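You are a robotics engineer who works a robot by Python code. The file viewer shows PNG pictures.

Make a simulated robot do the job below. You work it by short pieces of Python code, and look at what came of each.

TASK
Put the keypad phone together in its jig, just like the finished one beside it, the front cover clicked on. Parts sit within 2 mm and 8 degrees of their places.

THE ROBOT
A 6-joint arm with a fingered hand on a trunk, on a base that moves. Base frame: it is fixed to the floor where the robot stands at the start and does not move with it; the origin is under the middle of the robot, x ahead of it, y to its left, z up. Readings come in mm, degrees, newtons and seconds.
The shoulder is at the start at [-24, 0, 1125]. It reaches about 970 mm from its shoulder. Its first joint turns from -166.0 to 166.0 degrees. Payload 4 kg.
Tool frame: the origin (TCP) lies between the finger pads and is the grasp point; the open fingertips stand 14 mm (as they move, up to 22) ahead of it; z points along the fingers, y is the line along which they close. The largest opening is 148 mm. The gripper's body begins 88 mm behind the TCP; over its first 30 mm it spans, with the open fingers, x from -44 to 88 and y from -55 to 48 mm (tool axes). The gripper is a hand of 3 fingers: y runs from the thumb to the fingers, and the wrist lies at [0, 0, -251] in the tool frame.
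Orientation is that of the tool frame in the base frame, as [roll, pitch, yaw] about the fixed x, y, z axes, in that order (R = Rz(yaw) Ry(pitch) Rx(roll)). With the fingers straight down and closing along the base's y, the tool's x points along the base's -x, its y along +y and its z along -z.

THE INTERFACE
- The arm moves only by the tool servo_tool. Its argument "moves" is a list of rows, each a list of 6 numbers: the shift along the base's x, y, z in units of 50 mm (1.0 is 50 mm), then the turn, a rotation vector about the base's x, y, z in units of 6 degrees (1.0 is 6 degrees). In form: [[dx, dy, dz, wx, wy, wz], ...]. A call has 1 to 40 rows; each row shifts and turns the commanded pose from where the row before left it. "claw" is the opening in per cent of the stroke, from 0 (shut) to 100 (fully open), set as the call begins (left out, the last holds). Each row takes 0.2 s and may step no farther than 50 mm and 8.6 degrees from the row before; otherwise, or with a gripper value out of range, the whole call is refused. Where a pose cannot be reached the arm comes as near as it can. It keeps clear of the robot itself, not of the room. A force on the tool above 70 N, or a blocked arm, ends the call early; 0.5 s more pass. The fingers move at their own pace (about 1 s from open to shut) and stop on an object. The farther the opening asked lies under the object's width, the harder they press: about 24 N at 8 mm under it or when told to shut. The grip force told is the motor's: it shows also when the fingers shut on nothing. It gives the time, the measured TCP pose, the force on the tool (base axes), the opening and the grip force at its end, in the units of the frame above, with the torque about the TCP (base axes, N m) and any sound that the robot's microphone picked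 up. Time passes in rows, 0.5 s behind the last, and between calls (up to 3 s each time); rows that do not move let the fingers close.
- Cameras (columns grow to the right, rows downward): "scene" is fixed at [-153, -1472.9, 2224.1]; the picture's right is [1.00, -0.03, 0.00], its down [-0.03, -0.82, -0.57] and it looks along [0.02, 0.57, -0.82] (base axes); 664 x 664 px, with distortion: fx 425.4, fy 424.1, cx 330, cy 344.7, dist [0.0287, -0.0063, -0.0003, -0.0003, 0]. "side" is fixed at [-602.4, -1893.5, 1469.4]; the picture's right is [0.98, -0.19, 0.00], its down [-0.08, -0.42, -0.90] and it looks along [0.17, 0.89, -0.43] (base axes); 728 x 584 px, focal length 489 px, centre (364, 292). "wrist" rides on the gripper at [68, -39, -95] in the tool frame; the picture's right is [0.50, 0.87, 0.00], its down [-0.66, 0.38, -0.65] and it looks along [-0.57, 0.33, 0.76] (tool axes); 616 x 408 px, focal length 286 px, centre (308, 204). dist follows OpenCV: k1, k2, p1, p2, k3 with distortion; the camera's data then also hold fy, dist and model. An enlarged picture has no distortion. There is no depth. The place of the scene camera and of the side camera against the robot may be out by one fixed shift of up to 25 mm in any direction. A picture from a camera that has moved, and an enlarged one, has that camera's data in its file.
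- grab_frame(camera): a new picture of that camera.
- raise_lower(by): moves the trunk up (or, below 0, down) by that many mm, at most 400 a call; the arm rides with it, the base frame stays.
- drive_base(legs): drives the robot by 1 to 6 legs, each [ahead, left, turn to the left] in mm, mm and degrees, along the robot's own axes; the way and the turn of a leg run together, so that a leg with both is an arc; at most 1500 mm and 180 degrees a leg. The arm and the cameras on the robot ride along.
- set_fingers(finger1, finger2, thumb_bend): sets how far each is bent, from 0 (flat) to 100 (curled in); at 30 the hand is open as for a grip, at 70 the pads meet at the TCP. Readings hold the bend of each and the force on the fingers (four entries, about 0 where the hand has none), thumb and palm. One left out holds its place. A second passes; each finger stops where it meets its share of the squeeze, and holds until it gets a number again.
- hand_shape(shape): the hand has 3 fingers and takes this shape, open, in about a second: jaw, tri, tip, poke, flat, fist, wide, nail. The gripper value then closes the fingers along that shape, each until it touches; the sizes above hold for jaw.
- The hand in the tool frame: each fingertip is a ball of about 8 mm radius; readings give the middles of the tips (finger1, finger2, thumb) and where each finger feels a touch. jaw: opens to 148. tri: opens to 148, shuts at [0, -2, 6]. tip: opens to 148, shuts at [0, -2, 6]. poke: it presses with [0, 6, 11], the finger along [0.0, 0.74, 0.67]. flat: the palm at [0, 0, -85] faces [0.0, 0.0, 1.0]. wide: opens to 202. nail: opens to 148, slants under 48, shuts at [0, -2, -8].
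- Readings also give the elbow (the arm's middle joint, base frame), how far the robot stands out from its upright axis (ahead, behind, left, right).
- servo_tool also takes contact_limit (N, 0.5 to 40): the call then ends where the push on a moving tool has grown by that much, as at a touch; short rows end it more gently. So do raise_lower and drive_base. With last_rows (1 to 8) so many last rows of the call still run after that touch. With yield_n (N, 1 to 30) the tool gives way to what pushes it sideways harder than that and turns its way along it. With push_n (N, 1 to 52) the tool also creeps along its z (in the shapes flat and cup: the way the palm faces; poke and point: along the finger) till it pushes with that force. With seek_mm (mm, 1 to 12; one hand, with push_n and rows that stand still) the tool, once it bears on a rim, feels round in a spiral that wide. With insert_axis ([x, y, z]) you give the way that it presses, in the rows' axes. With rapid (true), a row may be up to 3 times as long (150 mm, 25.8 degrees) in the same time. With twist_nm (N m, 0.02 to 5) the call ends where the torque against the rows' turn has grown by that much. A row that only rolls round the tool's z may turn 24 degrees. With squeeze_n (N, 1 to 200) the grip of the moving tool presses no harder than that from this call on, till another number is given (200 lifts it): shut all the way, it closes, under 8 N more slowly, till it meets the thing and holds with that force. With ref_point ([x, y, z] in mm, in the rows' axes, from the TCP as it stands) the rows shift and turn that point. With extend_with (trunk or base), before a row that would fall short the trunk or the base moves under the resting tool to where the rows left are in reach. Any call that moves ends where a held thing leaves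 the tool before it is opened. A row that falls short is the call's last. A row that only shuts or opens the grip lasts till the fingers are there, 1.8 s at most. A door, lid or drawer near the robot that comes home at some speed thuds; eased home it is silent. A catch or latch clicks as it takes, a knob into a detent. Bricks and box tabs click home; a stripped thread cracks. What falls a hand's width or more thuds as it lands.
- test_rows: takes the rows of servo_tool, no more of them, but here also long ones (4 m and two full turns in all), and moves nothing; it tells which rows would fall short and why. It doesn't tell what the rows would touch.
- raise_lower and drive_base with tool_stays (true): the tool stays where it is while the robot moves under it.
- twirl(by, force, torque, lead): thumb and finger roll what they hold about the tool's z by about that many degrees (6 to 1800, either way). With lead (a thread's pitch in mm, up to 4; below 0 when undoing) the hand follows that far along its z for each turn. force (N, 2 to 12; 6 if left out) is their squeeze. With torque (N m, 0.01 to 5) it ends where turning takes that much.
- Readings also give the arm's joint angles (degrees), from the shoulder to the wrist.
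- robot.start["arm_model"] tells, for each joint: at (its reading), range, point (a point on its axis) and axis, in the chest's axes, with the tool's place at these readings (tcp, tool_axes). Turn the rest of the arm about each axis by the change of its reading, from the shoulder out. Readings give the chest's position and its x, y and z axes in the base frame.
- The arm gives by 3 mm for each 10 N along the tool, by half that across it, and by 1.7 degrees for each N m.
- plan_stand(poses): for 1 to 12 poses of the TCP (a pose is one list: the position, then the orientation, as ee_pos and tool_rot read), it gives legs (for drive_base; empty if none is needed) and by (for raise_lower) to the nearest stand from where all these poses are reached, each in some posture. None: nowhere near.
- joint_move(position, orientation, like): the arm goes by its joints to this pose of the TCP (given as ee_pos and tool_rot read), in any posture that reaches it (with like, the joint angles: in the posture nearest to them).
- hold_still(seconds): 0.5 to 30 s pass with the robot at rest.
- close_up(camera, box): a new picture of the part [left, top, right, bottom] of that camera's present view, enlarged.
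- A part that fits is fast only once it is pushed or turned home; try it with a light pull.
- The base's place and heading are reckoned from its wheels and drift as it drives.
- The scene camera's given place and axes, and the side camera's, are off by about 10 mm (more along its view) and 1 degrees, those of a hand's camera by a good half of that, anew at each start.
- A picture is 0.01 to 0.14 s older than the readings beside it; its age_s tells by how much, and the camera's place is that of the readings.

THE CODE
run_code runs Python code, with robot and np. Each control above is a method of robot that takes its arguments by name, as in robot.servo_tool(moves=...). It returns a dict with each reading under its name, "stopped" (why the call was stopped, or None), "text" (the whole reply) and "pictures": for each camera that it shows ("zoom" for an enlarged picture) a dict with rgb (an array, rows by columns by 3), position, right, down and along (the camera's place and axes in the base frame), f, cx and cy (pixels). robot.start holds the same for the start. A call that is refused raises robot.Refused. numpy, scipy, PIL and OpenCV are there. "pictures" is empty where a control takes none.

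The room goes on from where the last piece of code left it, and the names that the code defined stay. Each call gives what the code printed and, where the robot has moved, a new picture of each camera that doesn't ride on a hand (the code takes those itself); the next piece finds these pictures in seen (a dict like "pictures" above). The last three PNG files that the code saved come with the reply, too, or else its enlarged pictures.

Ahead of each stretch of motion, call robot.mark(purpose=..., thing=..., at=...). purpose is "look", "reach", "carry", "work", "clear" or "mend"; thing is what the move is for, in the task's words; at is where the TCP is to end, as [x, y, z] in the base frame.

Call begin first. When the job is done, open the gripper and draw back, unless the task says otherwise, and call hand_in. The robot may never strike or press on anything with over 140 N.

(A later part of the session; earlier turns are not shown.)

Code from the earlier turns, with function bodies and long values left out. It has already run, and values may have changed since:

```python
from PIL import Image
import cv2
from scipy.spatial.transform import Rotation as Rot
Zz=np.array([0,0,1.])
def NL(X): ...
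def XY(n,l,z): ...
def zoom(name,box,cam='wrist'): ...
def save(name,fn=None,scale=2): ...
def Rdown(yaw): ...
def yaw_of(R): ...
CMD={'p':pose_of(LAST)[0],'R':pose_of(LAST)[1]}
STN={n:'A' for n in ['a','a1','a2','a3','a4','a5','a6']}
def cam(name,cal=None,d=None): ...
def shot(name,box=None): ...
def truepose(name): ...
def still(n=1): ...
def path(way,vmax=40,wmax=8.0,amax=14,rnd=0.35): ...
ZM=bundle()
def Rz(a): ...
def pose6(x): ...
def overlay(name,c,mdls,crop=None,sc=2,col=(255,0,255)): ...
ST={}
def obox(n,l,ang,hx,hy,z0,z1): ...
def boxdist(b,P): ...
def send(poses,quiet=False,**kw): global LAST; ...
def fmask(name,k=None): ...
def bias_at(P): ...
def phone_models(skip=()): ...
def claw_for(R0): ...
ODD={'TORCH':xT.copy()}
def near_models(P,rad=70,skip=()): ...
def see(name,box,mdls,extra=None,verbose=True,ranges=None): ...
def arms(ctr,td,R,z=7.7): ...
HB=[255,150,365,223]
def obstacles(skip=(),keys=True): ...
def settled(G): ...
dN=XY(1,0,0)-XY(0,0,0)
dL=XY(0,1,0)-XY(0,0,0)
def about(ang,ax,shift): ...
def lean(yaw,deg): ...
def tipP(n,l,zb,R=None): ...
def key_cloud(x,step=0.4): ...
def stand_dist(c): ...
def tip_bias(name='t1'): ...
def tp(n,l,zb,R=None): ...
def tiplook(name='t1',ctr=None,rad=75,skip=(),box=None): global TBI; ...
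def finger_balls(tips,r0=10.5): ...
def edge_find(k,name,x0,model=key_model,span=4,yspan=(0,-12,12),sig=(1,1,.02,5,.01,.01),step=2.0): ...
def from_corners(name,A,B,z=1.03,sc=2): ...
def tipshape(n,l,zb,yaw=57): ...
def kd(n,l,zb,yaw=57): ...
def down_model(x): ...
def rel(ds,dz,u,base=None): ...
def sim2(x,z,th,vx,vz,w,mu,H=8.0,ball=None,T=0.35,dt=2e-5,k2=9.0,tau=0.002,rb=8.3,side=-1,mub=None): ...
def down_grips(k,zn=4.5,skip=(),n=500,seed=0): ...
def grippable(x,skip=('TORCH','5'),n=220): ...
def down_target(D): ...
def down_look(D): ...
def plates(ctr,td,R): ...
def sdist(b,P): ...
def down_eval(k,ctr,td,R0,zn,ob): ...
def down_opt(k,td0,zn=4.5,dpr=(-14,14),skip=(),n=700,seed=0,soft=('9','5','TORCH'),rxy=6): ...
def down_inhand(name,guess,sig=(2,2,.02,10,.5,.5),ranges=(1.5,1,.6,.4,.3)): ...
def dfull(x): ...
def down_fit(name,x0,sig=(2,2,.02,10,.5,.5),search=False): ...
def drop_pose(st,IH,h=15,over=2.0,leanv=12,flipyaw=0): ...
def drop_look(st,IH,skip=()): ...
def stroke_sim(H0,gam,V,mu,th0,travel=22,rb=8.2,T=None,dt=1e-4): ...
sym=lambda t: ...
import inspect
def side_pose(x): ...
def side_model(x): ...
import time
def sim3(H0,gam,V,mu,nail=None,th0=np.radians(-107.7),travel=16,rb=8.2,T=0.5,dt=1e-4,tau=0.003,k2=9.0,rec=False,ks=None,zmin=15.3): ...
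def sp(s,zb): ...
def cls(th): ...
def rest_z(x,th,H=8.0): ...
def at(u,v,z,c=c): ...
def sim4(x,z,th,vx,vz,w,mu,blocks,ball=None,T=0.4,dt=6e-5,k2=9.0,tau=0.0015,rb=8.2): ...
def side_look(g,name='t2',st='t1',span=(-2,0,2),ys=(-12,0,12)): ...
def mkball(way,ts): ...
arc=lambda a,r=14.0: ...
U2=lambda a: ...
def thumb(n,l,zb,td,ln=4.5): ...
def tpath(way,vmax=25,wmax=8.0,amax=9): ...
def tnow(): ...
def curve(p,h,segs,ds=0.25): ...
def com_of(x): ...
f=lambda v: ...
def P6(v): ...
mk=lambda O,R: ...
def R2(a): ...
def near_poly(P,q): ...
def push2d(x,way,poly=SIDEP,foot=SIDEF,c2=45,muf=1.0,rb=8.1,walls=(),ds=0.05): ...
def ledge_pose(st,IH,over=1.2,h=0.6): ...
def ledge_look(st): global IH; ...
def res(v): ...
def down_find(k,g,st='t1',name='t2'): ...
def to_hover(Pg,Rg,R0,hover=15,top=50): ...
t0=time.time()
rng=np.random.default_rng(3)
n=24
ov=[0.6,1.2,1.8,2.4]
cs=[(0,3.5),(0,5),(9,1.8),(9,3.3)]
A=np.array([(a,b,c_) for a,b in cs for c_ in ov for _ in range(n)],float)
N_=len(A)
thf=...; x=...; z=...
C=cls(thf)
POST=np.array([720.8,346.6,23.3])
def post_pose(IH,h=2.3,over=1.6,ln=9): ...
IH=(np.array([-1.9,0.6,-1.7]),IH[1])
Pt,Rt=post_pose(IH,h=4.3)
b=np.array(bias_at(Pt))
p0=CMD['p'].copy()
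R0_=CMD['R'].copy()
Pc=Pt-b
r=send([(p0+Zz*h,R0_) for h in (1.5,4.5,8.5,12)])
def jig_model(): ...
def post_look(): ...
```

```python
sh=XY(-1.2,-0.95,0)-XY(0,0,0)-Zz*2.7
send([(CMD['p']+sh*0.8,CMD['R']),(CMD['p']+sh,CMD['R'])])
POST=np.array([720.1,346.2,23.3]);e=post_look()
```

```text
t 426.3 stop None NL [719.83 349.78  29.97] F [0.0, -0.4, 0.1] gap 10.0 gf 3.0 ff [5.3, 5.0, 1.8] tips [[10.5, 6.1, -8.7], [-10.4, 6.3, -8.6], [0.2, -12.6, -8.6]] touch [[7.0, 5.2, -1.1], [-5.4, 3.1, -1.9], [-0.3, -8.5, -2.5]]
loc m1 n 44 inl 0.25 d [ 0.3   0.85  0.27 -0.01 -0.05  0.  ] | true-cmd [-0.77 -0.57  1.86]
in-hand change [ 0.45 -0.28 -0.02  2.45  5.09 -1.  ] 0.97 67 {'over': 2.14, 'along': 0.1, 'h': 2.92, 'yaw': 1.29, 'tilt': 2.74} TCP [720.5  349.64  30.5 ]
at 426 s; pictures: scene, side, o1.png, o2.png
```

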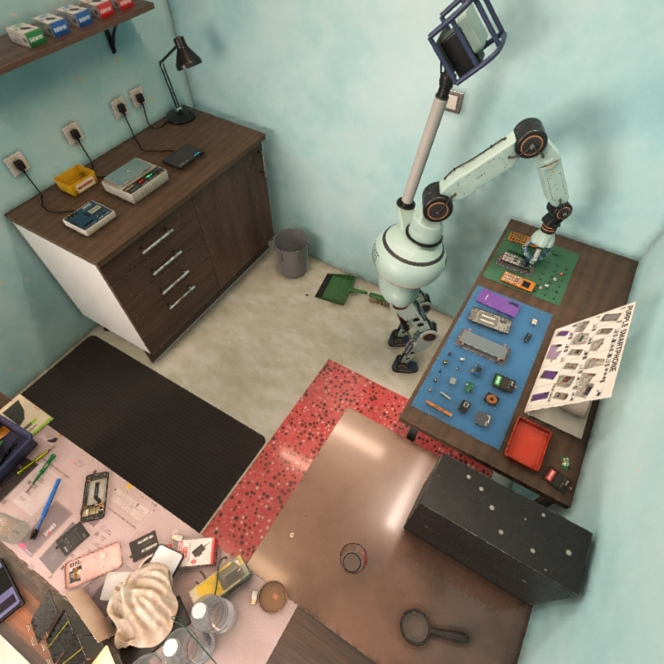

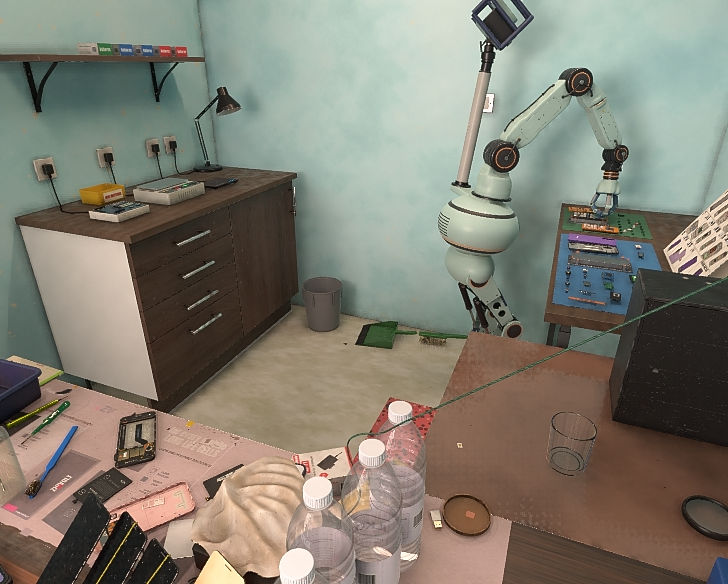

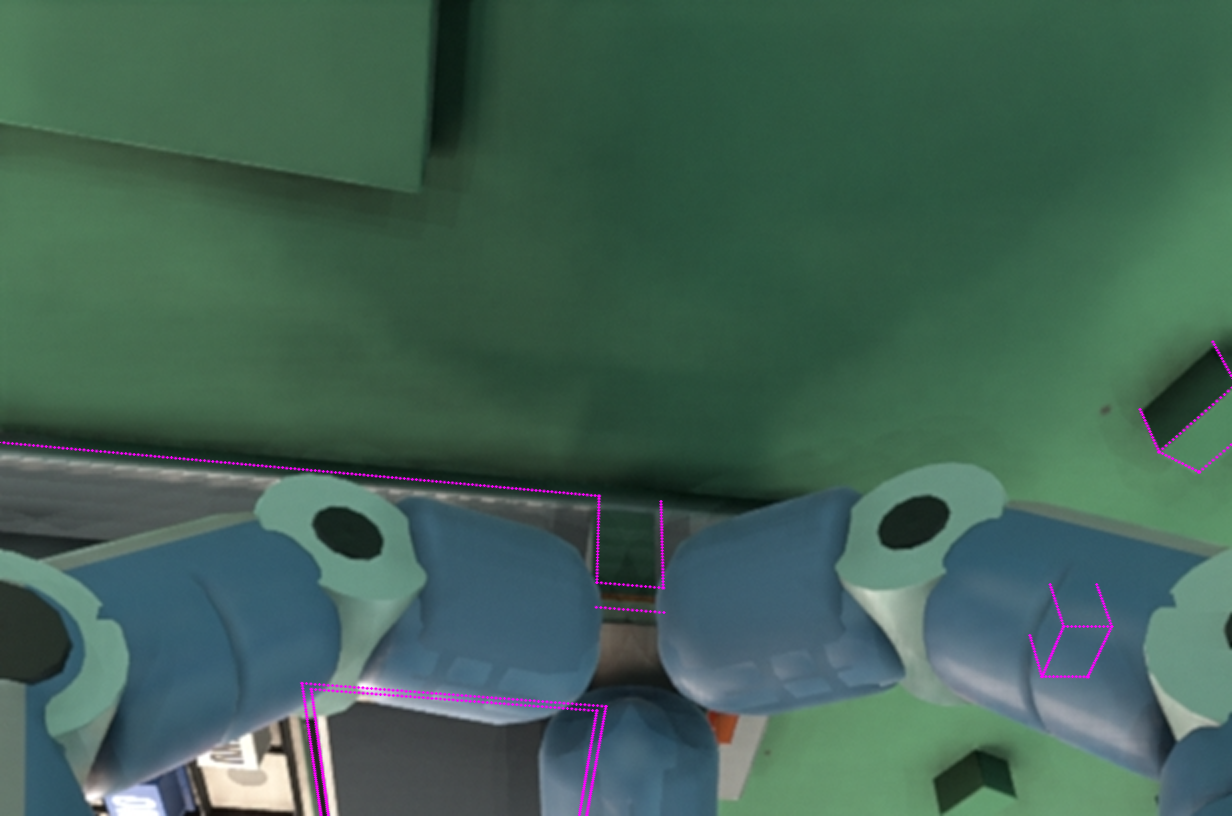

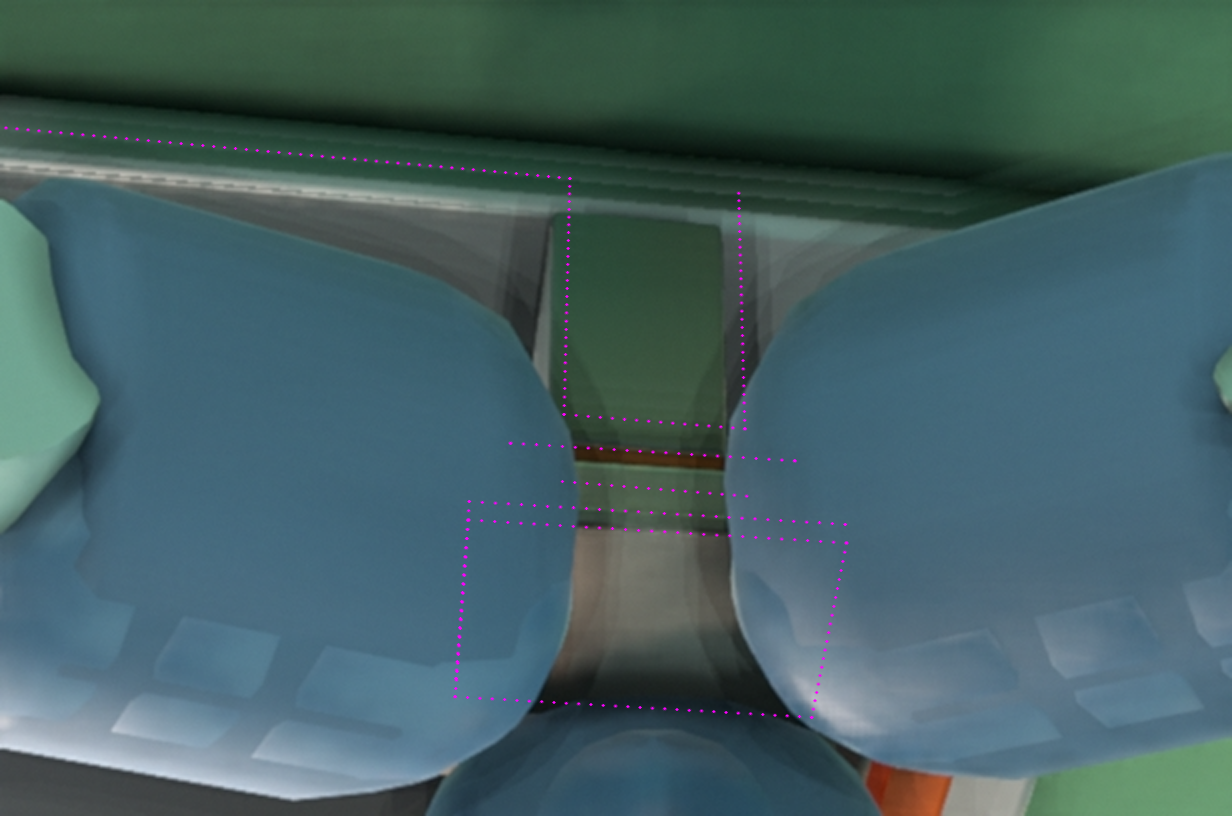

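```python
robot.mark(purpose='clear',thing='key TORCH',at=CMD['p'].tolist())
send(still(2),claw=claw_for(20))
shot('m4',[220,90,400,209]);save('m4','o1')
```

```text
t 427.4 stop None NL [719.77 349.86  30.07] F [-0.16, -0.06, 0.0] gap 23.1 gf 0.2 ff [0.1, 0.1, 0.0] tips [[16.4, 10.7, -8.5], [-16.2, 9.7, -7.7], [-0.5, -19.1, -8.1]] touch None
at 427 s; pictures: scene, side, o1.png
```

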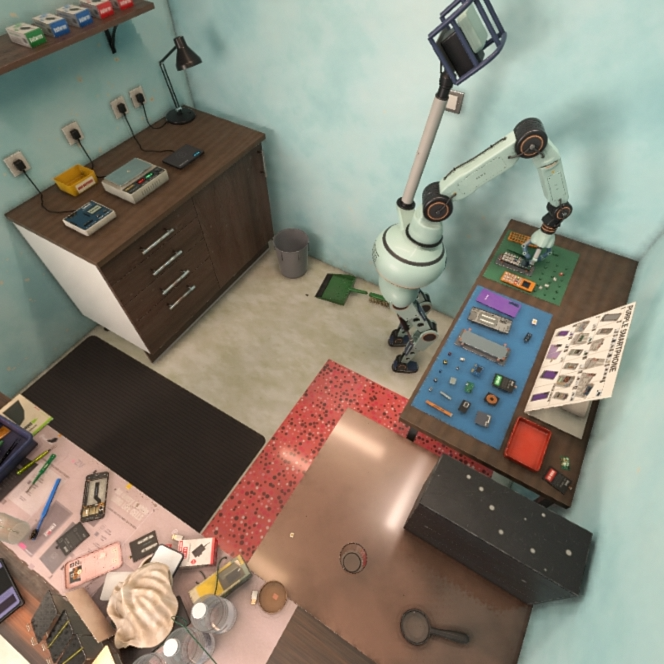

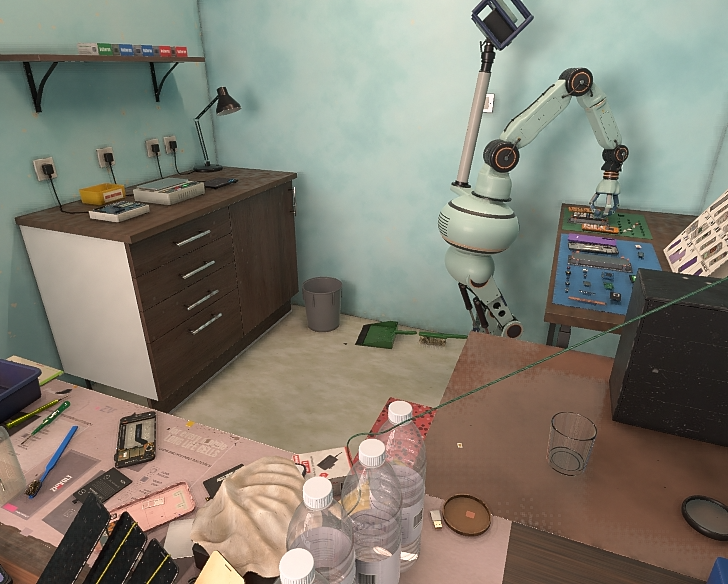

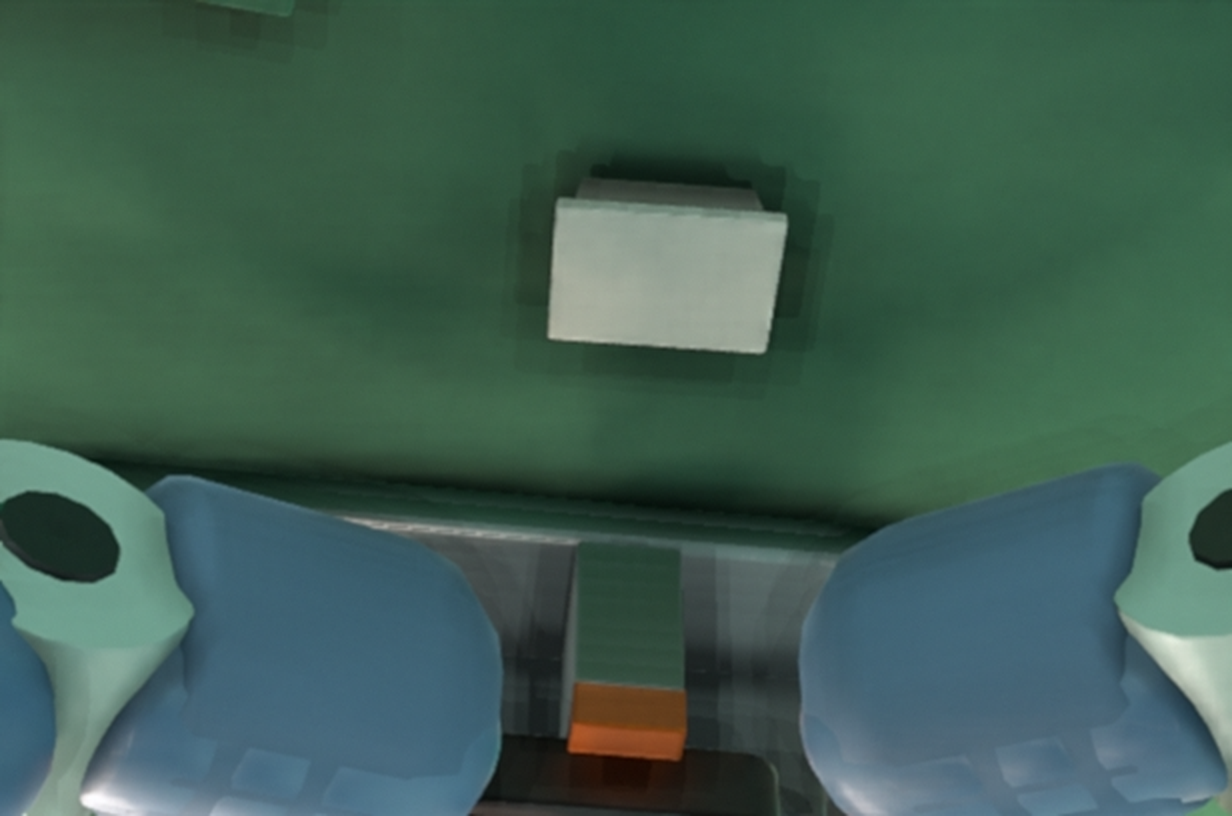

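```python
mdl=near_models(XY(760,350,ZM),rad=60)+phone_models()[-1:];see('m1',[160,45,460,244],mdl)
x=down_find('TORCH',[722,367.5,270],st='m1',name='m2')
src=inspect.getsource(sim4).replace('def sim4(','def sim5(').replace('tau=0.0015,rb=8.2','tau=0.0015,rb=8.2,zeta=1.0').replace('bb=1/tau','bb=zeta/tau');exec(src)
t0=time.time();rng=np.random.default_rng(4);n=30
cs=[(m,t,z_) for m in (.3,.45,.6,.9) for t,z_ in ((.002,1),(.005,1),(.003,.45))]
A=np.array([c_ for c_ in cs for _ in range(n)],float);N_=len(A)
def summ(x,z,thf,i):
    C=cls(thf[i]);return ' '.join('%s%d(x%.0f,%.0f°)'%(c_,(C==c_).sum(),np.median(x[i][C==c_]),np.median(thf[i][C==c_])-180) for c_ in 'USDL' if (C==c_).any())
kw=dict(T=0.5,dt=8e-5,tau=A[:,1],zeta=A[:,2])
ra=sim5(rng.uniform(.7,1.8,N_),8+3.41+rng.uniform(0,.6,N_),np.pi+rng.normal(0,.03,N_),rng.normal(0,10,N_),0,rng.normal(0,3,N_),A[:,0],[(0,8,-1)],**kw)
rb_=sim5(rng.uniform(1,2.6,N_),23.5+3.41+rng.uniform(.5,3,N_),np.pi+np.radians(8.5),rng.normal(10,15,N_),0,rng.normal(0,5,N_),A[:,0],[(0,23.5,-1)],**kw)
rc=sim5(rng.uniform(1.3,2.7,N_),8+4.1+15,np.pi+np.radians(12),rng.normal(10,15,N_),0,rng.normal(0,5,N_),A[:,0],[(0,8,-1)],**kw)
for c_ in cs:
    i=(A==c_).all(1);print(c_,'| a',summ(*ra,i),'| b',summ(*rb_,i),'| c',summ(*rc,i))
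print(time.time()-t0)
```

```text
loc m1 n 79 inl 0.32 d [ 0.3   0.76  0.29  0.    0.03 -0.02] | true-cmd [-0.75 -0.54  1.95]
TORCH [719.66 370.3    6.21 271.84  -0.   180.  ] 1.0 189
(0.3, 0.002, 1) | a S30(x5,72°) | b U30(x12,180°) | c U16(x14,180°) S7(x6,72°) D7(x5,0°)
(0.3, 0.005, 1) | a S30(x5,72°) | b U30(x9,180°) | c U20(x13,180°) S8(x6,72°) D2(x2,1°)
(0.3, 0.003, 0.45) | a S30(x5,72°) | b U30(x17,180°) | c U23(x14,180°) S1(x6,72°) D6(x6,0°)
(0.45, 0.002, 1) | a S30(x4,72°) | b U30(x12,180°) | c U19(x14,180°) S7(x5,72°) D4(x2,0°)
(0.45, 0.005, 1) | a S30(x4,74°) | b U30(x8,180°) | c U23(x12,180°) S4(x3,80°) D2(x5,1°) L1(x4,86°)
(0.45, 0.003, 0.45) | a S30(x4,73°) | b U30(x11,180°) | c U21(x17,180°) S3(x6,72°) D6(x6,-0°)
(0.6, 0.002, 1) | a S30(x4,72°) | b U30(x11,180°) | c U19(x13,180°) S8(x6,72°) D3(x5,12°)
(0.6, 0.005, 1) | a S30(x4,75°) | b U30(x8,180°) | c U13(x12,180°) S13(x4,74°) D4(x5,6°)
(0.6, 0.003, 0.45) | a S30(x4,73°) | b U30(x13,180°) | c U26(x16,180°) S1(x4,81°) D3(x6,-0°)
(0.9, 0.002, 1) | a S30(x4,72°) | b U30(x9,180°) | c U19(x13,180°) S9(x6,72°) D2(x5,9°)
(0.9, 0.005, 1) | a S30(x4,75°) | b U30(x8,180°) | c U20(x12,180°) S6(x4,74°) D2(x5,2°) L2(x4,85°)
(0.9, 0.003, 0.45) | a S30(x4,73°) | b U30(x11,180°) | c U24(x13,180°) S2(x4,77°) D4(x5,0°)
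15.000587701797485
at 427 s; pictures: o2.png
```

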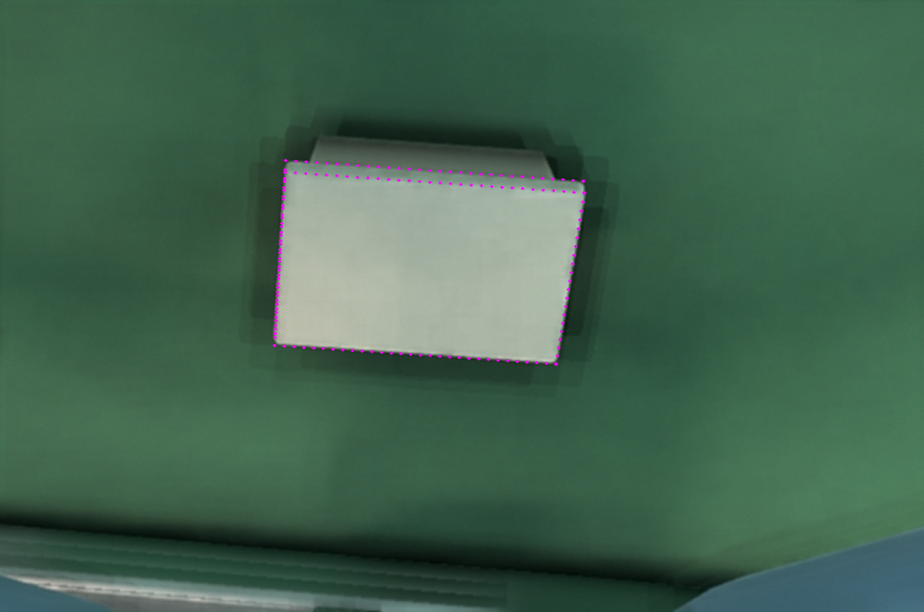

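```python
t0=time.time();rng=np.random.default_rng(5);N_=5000
lu=lambda a,b:np.exp(rng.uniform(np.log(a),np.log(b),N_))
PP=dict(mu=lu(.1,1.2),k2=lu(5,80),tau=lu(.0015,.008),zeta=lu(.15,1),w=rng.uniform(-15,40,N_),vx=rng.uniform(-20,80,N_),ov=rng.uniform(.8,2.8,N_),h=rng.uniform(.2,3,N_))
kw=dict(T=0.6,dt=1.5e-4,tau=PP['tau'],zeta=PP['zeta'],k2=PP['k2'])
rb_=sim5(PP['ov'],23.5+3.41+PP['h'],np.pi+np.radians(8.5),PP['vx'],0,PP['w'],PP['mu'],[(0,23.5,-1)],**kw);Cb=cls(rb_[2])
ok=(Cb=='D')&(np.abs(rb_[0]-23.7)<3);print(time.time()-t0,{c_:int((Cb==c_).sum()) for c_ in 'USDL'},ok.sum(),'net turn',np.unique(np.round((rb_[2][ok]-180)/360),return_counts=True))
for k,v in PP.items(): print(k,np.percentile(v[ok],[5,25,50,75,95]).round(4).tolist())
import itertools
for lo,hi in ((5,8),(8,12),(12,20),(20,40),(40,80)):
    i=(PP['k2']>lo)&(PP['k2']<hi);print('k2',lo,hi,[(z0,round(ok[i&(PP['zeta']>z0)&(PP['zeta']<z1)].mean(),3),round((Cb=='U')[i&(PP['zeta']>z0)&(PP['zeta']<z1)].mean(),2)) for z0,z1 in ((.15,.3),(.3,.55),(.55,1))])
```

```text
19.882735013961792 {'U': 3779, 'S': 471, 'D': 713, 'L': 37} 164 net turn (array([-0.,  1.]), array([  1, 163]))
mu [0.1765, 0.3506, 0.6655, 0.9362, 1.1461]
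k2 [5.7284, 22.194, 42.5324, 58.3346, 74.806]
tau [0.0017, 0.0025, 0.0035, 0.0057, 0.0076]
zeta [0.1773, 0.2566, 0.3508, 0.4606, 0.7708]
w [-8.2685, 12.9005, 26.3399, 33.1663, 37.6539]
vx [-11.1803, 10.6526, 32.5472, 56.1191, 70.1106]
ov [0.9309, 1.2935, 1.8762, 2.4467, 2.6772]
h [0.3163, 0.7756, 1.5985, 2.1724, 2.8829]
k2 5 8 [(0.15, np.float64(0.036), np.float64(0.79)), (0.3, np.float64(0.018), np.float64(0.85)), (0.55, np.float64(0.0), np.float64(0.94))]
k2 8 12 [(0.15, np.float64(0.034), np.float64(0.69)), (0.3, np.float64(0.013), np.float64(0.93)), (0.55, np.float64(0.0), np.float64(0.95))]
k2 12 20 [(0.15, np.float64(0.018), np.float64(0.63)), (0.3, np.float64(0.008), np.float64(0.88)), (0.55, np.float64(0.003), np.float64(0.96))]
k2 20 40 [(0.15, np.float64(0.03), np.float64(0.54)), (0.3, np.float64(0.048), np.float64(0.73)), (0.55, np.float64(0.007), np.float64(0.93))]
k2 40 80 [(0.15, np.float64(0.054), np.float64(0.57)), (0.3, np.float64(0.103), np.float64(0.59)), (0.55, np.float64(0.063), np.float64(0.74))]
at 427 s; pictures: none, as the robot has not moved
```

```python
_obst4=obstacles
def obstacles(skip=(),keys=True):
    ob=_obst4(skip,keys)
    ob['jig']=obox(666,314.5,-0.28,66.5,28.5,19,31);ob['bed']=obox(666,314.5,-0.28,70,21,0,24)
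    ob['postA']=obox(720.4,314.3,0,4.2,32.4,0,24);ob['postB']=obox(612,314.8,0,4.2,32.4,0,24);ob['jigbase']=obox(666.3,314.3,-0.28,81.5,32.3,0,4.2);return ob
print(ODD['TORCH'])
for rxy,dpr in ((6,(-14,14)),(8,(-14,0))): D=down_opt('TORCH',ODD['TORCH'][3]-180+120,n=900,dpr=dpr,rxy=rxy)
t0=time.time()
def sim6(lv,V,mu,rb,ln,th0,x0=-3.0,travel=12,T=0.5):
    a=np.radians(ln);cb,cu=4.9*np.cos(a)-8*np.sin(a),8*np.cos(a)+4.9*np.sin(a)
    return sim3(lv+cu+0.*V,0*V,V,mu,nail=(-cb,cu),rb=rb,th0=np.radians(th0),travel=travel-cb,T=T,tau=0.0015,dt=1e-4)
Ls=np.arange(8.2,10.5,0.3);Vs=np.array([50,140.]);mus=np.array([.27,.33,.45,.8]);Lv,V,M=np.meshgrid(Ls,Vs,mus,indexing='ij')
for rb in (8,7.2):
    x,z,th=sim6(Lv,V,M,rb,17,-107.7,travel=8);print('rb',rb,time.time()-t0)
    for i,h in enumerate(Ls): print('%.1f'%h,' | '.join(' '.join('%4d/%2d'%(round(th[i,j,k]),round(x[i,j,k])) for k in range(4)) for j in range(2)))
```

```text
[719.66 370.3  857.54 271.84  -0.   180.  ]
TORCH td 199.5 [ -0.    0.  -12.3  18. ] own 4.1 {'jig': 1.5} ctr [719.7 368. ] J7 2
TORCH td 198.7 [ -0.    0.  -13.2  20.1] own 6.1 {'jig': 1.5} ctr [719.7 368. ] J7 3
rb 8 11.05067253112793
8.2 -108/11 -108/11 -107/10 -107/10 | -108/14 -108/13  -62/ 5  -62/ 5
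8.5 -108/10 -108/10  -67/ 6  -67/ 6 | -108/13  -64/ 6  -64/ 6  -64/ 6
8.8 -108/10  -66/ 6  -66/ 6  -66/ 6 |  -66/ 6  -66/ 6  -66/ 6  -66/ 6
9.1  -64/ 6  -61/ 5  -61/ 5  -62/ 6 |  -54/ 4  -54/ 4  -55/ 5  -56/ 5
9.4  -60/ 6  -57/ 5  -57/ 5  -57/ 5 |  -53/ 5  -53/ 5  -53/ 5  -53/ 5
9.7    0/ 7    0/ 8    0/ 9    0/ 9 |    0/ 8    0/ 8    0/ 9    0/ 9
10.0 -108/ 0 -107/ 1 -143/-2    0/10 |    0/10    0/10    0/10    0/10
10.3 -108/-1 -108/ 1 -108/ 1 -108/ 0 | -108/ 0 -108/ 0 -108/ 0    0/10
rb 7.2 24.231335878372192
8.2 -108/11 -108/11 -107/10 -106/10 | -108/14 -108/13  -45/ 4  -46/ 4
8.5 -108/10 -108/10  -56/ 5  -56/ 5 | -108/13  -53/ 5  -51/ 5  -51/ 5
8.8 -108/10  -28/ 7  -33/ 7  -34/ 7 |    0/ 6    0/ 6    0/ 7  -21/ 7
9.1    0/ 7    0/ 7  -28/ 7  -30/ 7 |    0/ 7    0/ 7    0/ 8    0/ 8
9.4    0/ 7    0/ 7  -29/ 7  -30/ 7 |    0/ 7    0/ 7    0/ 8    0/ 9
9.7    0/ 7    0/ 8    0/ 9    0/ 9 |    0/ 8    0/ 8    0/ 9    0/ 9
10.0 -108/ 0 -107/ 1 -143/-2    0/10 |    0/10    0/10    0/10    0/10
10.3 -108/-1 -108/ 1 -108/ 1 -108/ 0 | -108/ 0 -108/ 0 -108/ 0    0/10
at 427 s; pictures: none, as the robot has not moved
```

```python
D=dict(k='TORCH',ctr=np.array([720.2,368.6]),td=199.5,R0=19.5,zn=4.4)
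print(down_eval('TORCH',D['ctr'],D['td'],D['R0'],4.4,{k:b for k,b in obstacles(skip=('TORCH',)).items() if np.hypot(*(b[0]-D['ctr']))<52+b[2].max()}))
Pg,Rg=down_target(D);b=np.array([-0.8,-0.3,1.2]);robot.mark(purpose='reach',thing='key TORCH',at=Pg.tolist())
p0=CMD['p'].copy()
send(path([(p0+XY(0,8,0)-XY(0,0,0)+Zz*4,Rdown(40)),(np.r_[(Pg-b)[:2],ZM+30],Rg),(Pg-b+Zz*13,Rg)],vmax=14,amax=7))
x=down_look(D)
```

```text
(np.float64(5.9158372154267544), {'bstand': 8.37, 'jigbase': 2.72, 'jig': 1.48, 'bed': 7.12, 'postA': 6.68})
t 429.6 stop None NL [719.53 368.78  16.77] F [0.3, 1.1, -0.1] gap 23.3 gf 0.1 ff [0.0, 0.0, 0.0] tips [[16.4, 10.7, -8.5], [-16.2, 9.7, -7.7], [-0.5, -19.1, -8.1]] touch None
loc m1 n 2 inl 0.02 d [ 0.05  0.5  -0.35  0.   -0.    0.02] | true-cmd [-1.33 -0.61  0.51]
TORCH moved [-0.08  0.45 -0.02  0.03  0.    0.  ] 0.99 245
at 430 s; pictures: scene, side, o1.png
```

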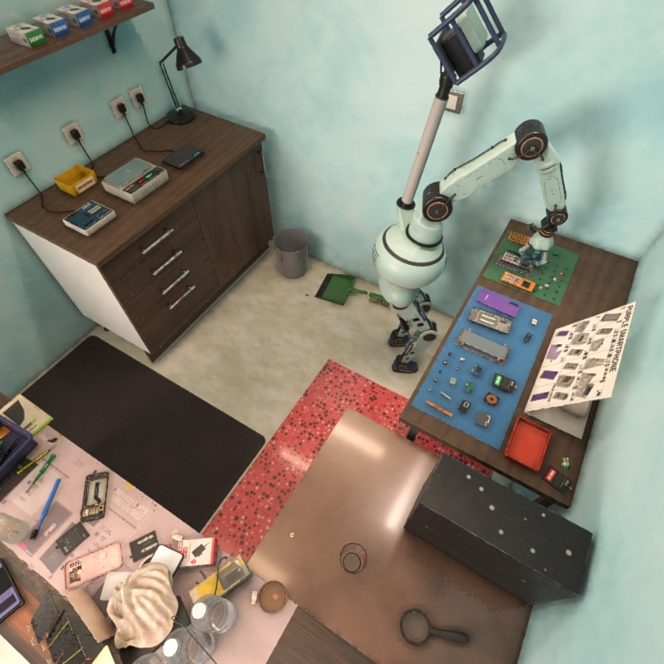

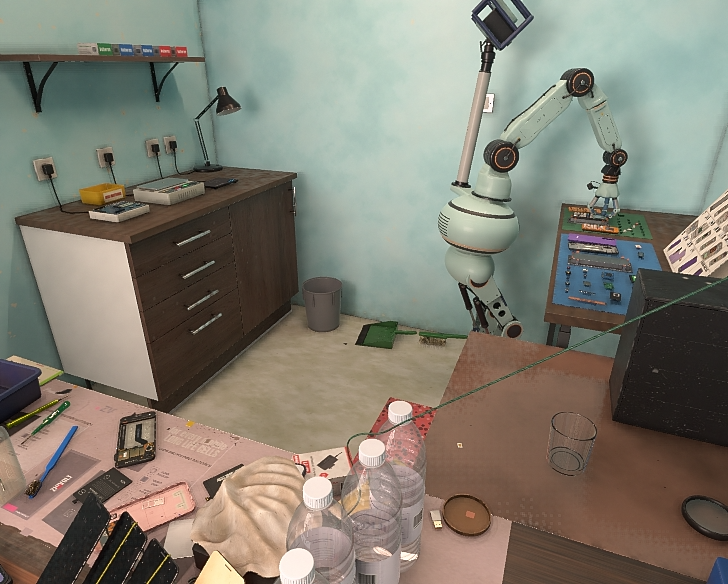

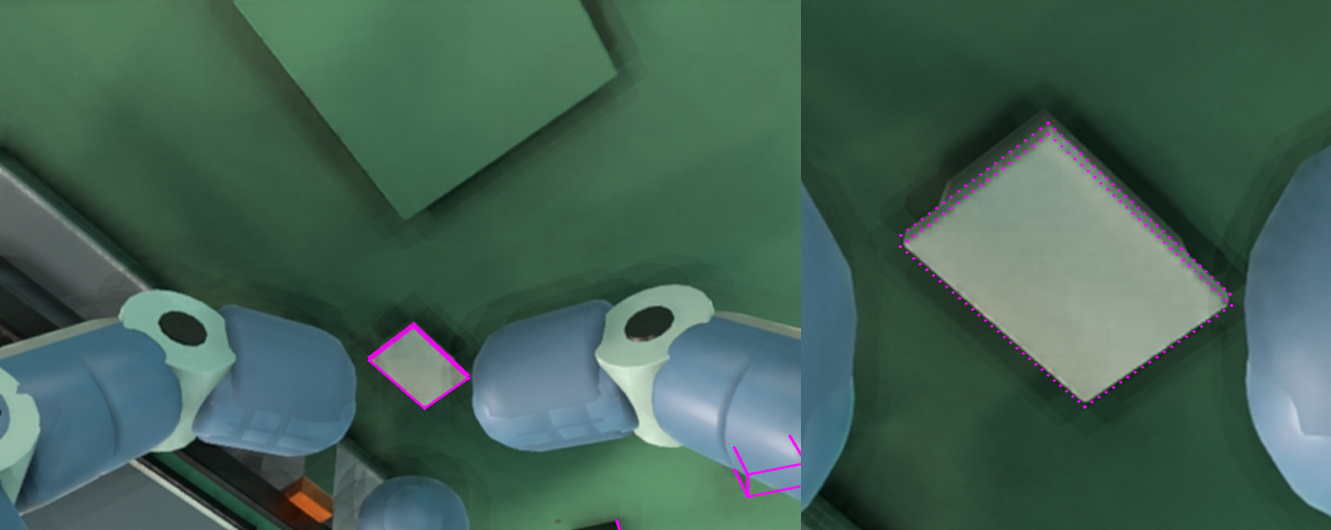

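```python
ODD['TORCH']=x.copy();D['ctr']=x[:2]+[0.3,-1.2];D['td']=201.5
Pg,Rg=down_target(D);b=np.array([-1.2,-0.55,1.0]);Pc=Pg-b
r=send([(Pc+Zz*h,Rg) for h in (8,3.5,1.2,0.2,0)])
if max(r['finger forces'])<1.0:
    r=send(still(3),claw=0,squeeze_n=3)
    see('m1',[160,45,460,244],near_models(Pg,rad=85));shot('m3',HB);STN['m3']='m1'
    x0=ODD['TORCH'].copy();x0[:2]=NL(truepose('m1')[0])[:2]+2.3*U2(D['td']-120);x0[3]=D['td']+60+3
    IH,xk=down_fit('m3',x0,search=True,sig=(2,2,.3,10,2,2));print(NL(truepose('m1')[0])-[0,0,ZM])
```

```text
t 430.7 stop None NL [720.57 369.93   3.47] F [-0.5, 0.5, -0.4] gap 23.3 gf 0.1 ff [0.1, 0.0, 0.0] tips [[16.4, 10.7, -8.5], [-16.2, 9.7, -7.7], [-0.5, -19.1, -8.1]] touch None
t 432.3 stop None NL [720.57 369.93   3.57] F [-0.12, -0.1, 0.35] gap 8.2 gf 2.8 ff [3.4, 3.8, 4.8] tips [[11.0, 6.7, -8.4], [-11.2, 6.6, -8.6], [-0.5, -11.4, -8.2]] touch [[3.3, 7.2, -1.2], [-4.9, 6.0, -1.1], [-2.0, -7.4, -1.3]]
loc m1 n 0 inl 0.0 d [-0.39  0.49 -0.39 -0.    0.    0.  ] | true-cmd [-0.75 -0.19  0.57]
in hand [ 1.2   1.04 -1.96] key [720.6 371.6 857.3 281.8  -0.6 174.6] 0.94 73
[720.06 370.1    3.97]
at 432 s; pictures: scene, side, o2.png
```

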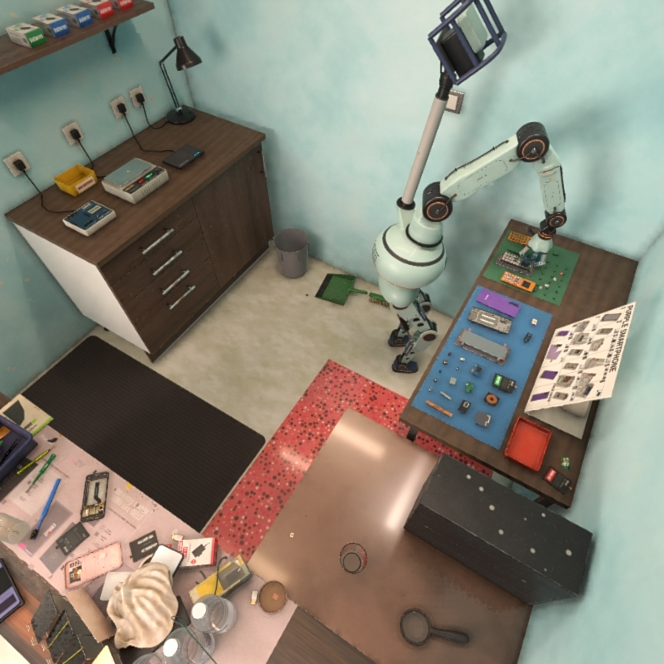

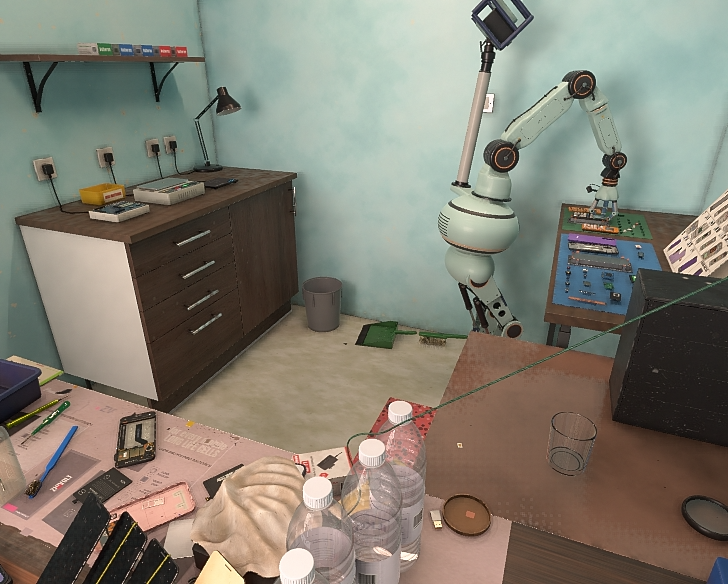

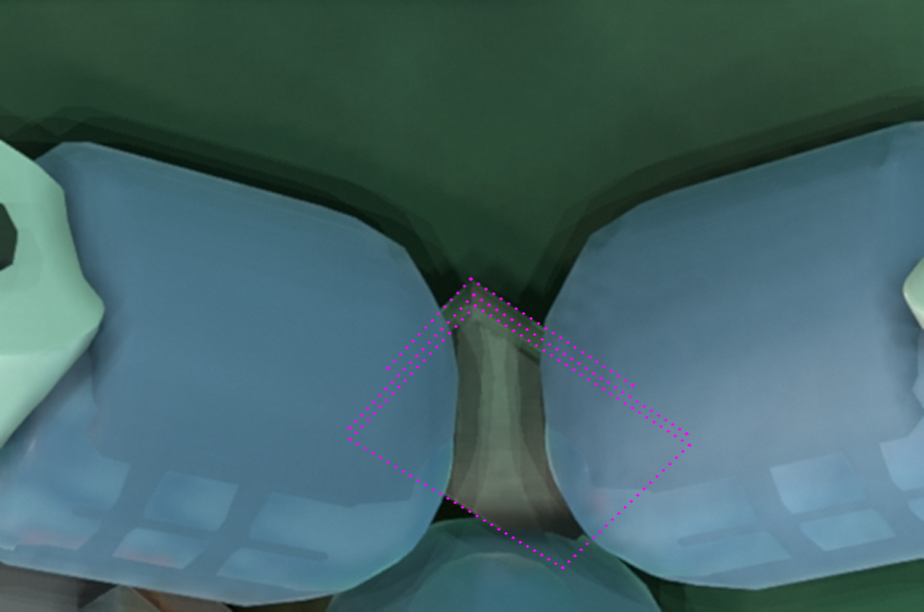

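```python
def clear_of(poses,R=12.5,b=np.zeros(3),skip=('TORCH',)):
    ob=obstacles(skip=skip);out=(99,None,None);rad=np.tile(np.r_[np.linspace(7.5,8,8),8.5,8.5],3)
    L=arms(np.zeros(2),90,R);L=np.c_[L[:,0],-L[:,1],-L[:,2]]
    for i,(P,Rm) in enumerate(poses):
        A=np.array([NL(p) for p in P+b+L@Rm.T])-[0,0,ZM]
        for k,bx in ob.items():
            d=(boxdist(bx,A)-rad).min()
            if d<out[0]: out=(round(d,1),k,i)
        if (A[:,2]-rad).min()<out[0]: out=(round((A[:,2]-rad).min(),1),'mat',i)
    return out
def ledge_pose(st,IH,over=1.2,h=0.6,flip=0):
    s=ST[st];O,Rk=pose6([*(s[:2]-U2(s[2])*(3.3+over)),ZM+8+h+6.21,s[2]+flip,0,180]);Rt=Rdown(yaw_of(Rk@IH[1].T));return O-Rt@IH[0],Rt
Pt,Rt=ledge_pose((0,0),IH,over=0.9,h=1.8,flip=180);b=np.array([-0.9,-0.2,0.9]);Pc=Pt-b;print(NL(Pt)-[0,0,ZM],yaw_of(Rt),yaw_of(CMD['R']))
robot.mark(purpose='mend',thing='key TORCH: roll it over the stand edge',at=Pt.tolist())
p0=CMD['p'].copy();R0_=CMD['R'].copy();aw=XY(*U2(50),0)-XY(0,0,0);y0=yaw_of(R0_)
poses=[(p0+Zz*h+aw*a,R0_) for h,a in ((1.5,.2),(4.5,1),(8,2.5))];keep=dict(CMD);CMD['p']=poses[-1][0]
poses+=path([(np.r_[(p0+aw*30)[:2],Pc[2]+4],Rdown(y0-22)),(Pc+Zz*3,Rt),(Pc,Rt)],vmax=12,amax=5,wmax=7.8);CMD.update(keep);print(len(poses),clear_of(poses[2:],b=b))
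r=send(poses)
e=ledge_look((0,0))
```

```text
[781.99 411.58  14.05] -47.40048475604225 78.49999999999999
22 (np.float64(5.8), 'jig', 0)
t 437.1 stop None NL [783.01 411.67  13.47] F [-0.8, 0.1, 0.2] gap 7.7 gf 2.9 ff [3.3, 4.2, 4.3] tips [[11.0, 6.7, -8.4], [-11.2, 6.6, -8.6], [-0.5, -11.4, -8.2]] touch [[4.1, 6.5, -1.5], [-4.4, 5.9, -1.0], [-1.4, -7.2, -1.4]]
loc m1 n 90 inl 0.24 d [-0.18  0.24 -0.8  -0.07  0.09 -0.08] | true-cmd [-0.73  0.04  0.42]
in-hand change [-0.47 -0.28  0.44 -7.49  4.91 -3.82] 0.99 77 {'over': 1.46, 'along': 0.15, 'h': 0.91, 'yaw': 3.59} TCP [782.   411.87  13.57]
at 437 s; pictures: scene, side, o1.png
```

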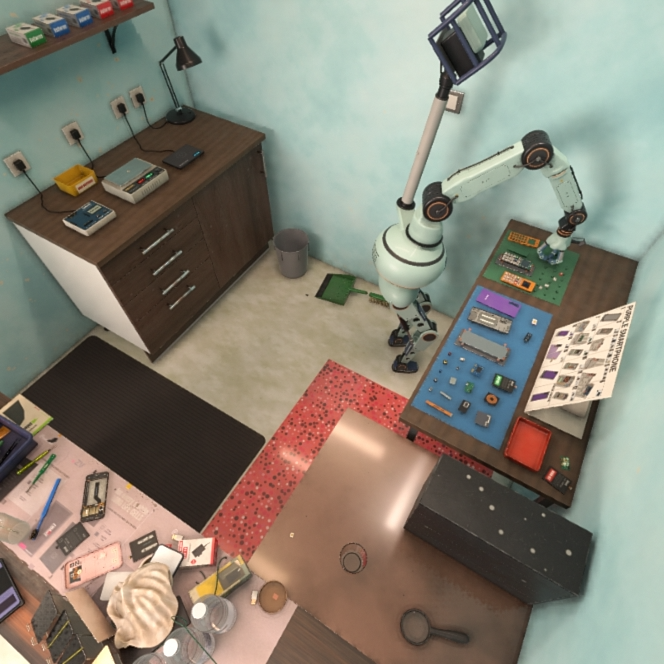

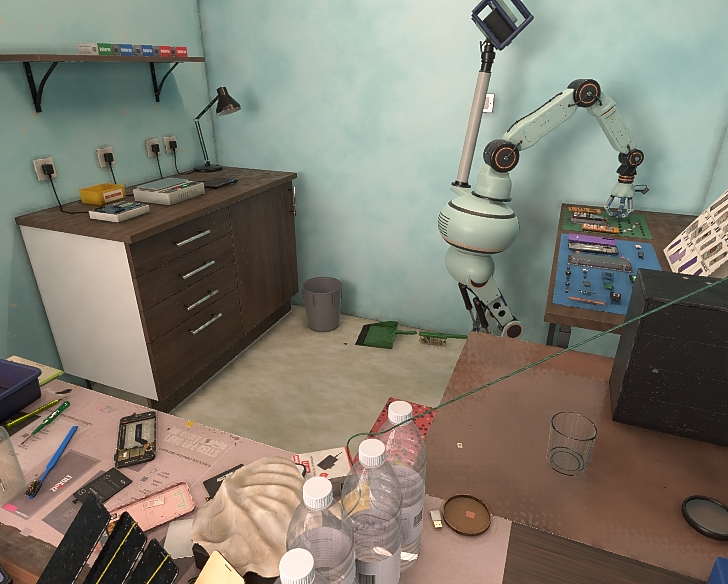

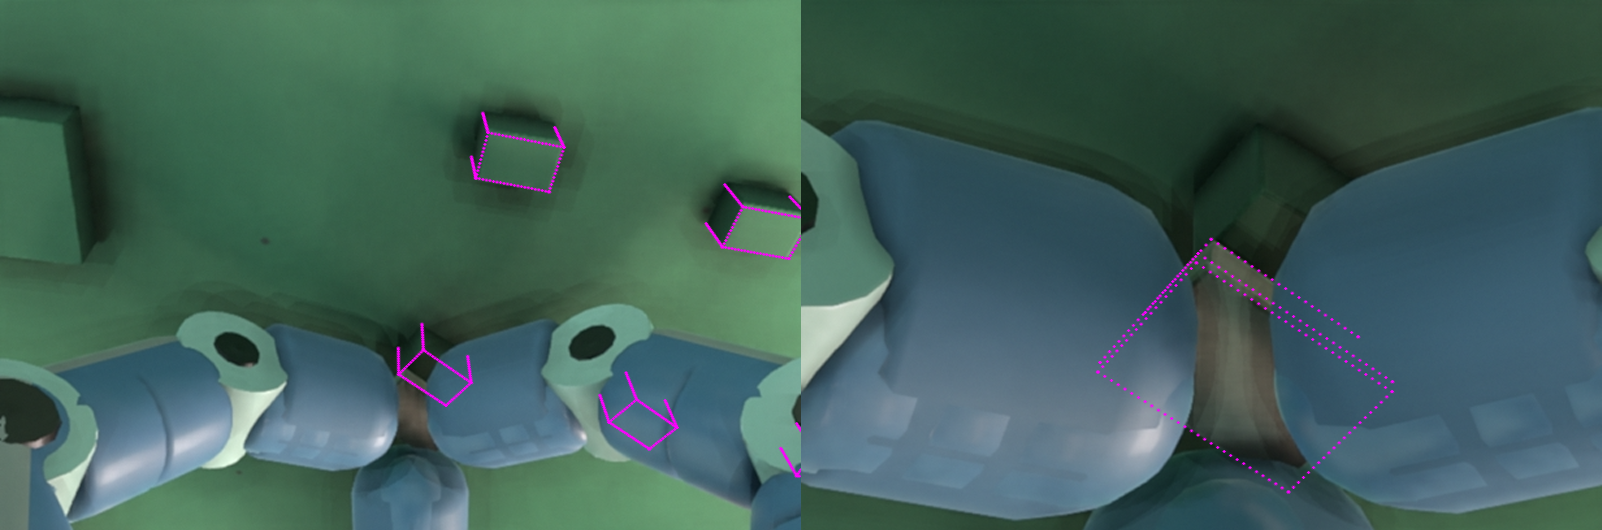

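```python
sh=XY(*(U2(-23.8)*0.5),0)-XY(0,0,0)-Zz*1.5
send([(CMD['p']+sh,Rz(-2.5)@CMD['R'])])
robot.mark(purpose='clear',thing='key TORCH',at=CMD['p'].tolist())
send(still(2),claw=claw_for(21))
P0=XY(786,408,ZM);mdl=near_models(P0,rad=85);see('m1',[160,45,460,244],mdl)
shot('m4',[255,135,365,208]);STN['m4']='m1';save('m4','o2',2)
zoom('s1',[606,203,636,227],'side');save('s1','o3',1.2)
```

```text
t 437.6 stop None NL [782.33 412.54  12.67] F [0.5, 0.8, 1.6] gap 7.9 gf 2.7 ff [3.6, 4.3, 4.9] tips [[11.0, 6.7, -8.4], [-11.2, 6.6, -8.6], [-0.5, -11.4, -8.2]] touch [[3.6, 7.1, -0.5], [-5.3, 7.4, -0.9], [-0.7, -7.4, -1.8]]
t 439.0 stop None NL [781.54 411.91  12.67] F [0.04, 0.09, 0.52] gap 25.4 gf 0.1 ff [0.0, 0.0, 0.0] tips [[18.0, 11.3, -7.7], [-18.3, 9.6, -8.0], [-0.7, -21.0, -7.8]] touch None
loc m1 n 91 inl 0.22 d [ 0.02  0.57 -1.13 -0.04  0.07 -0.07] | true-cmd [-1.03  0.62 -0.12]
at 439 s; pictures: scene, side, o2.png, o3.png
```

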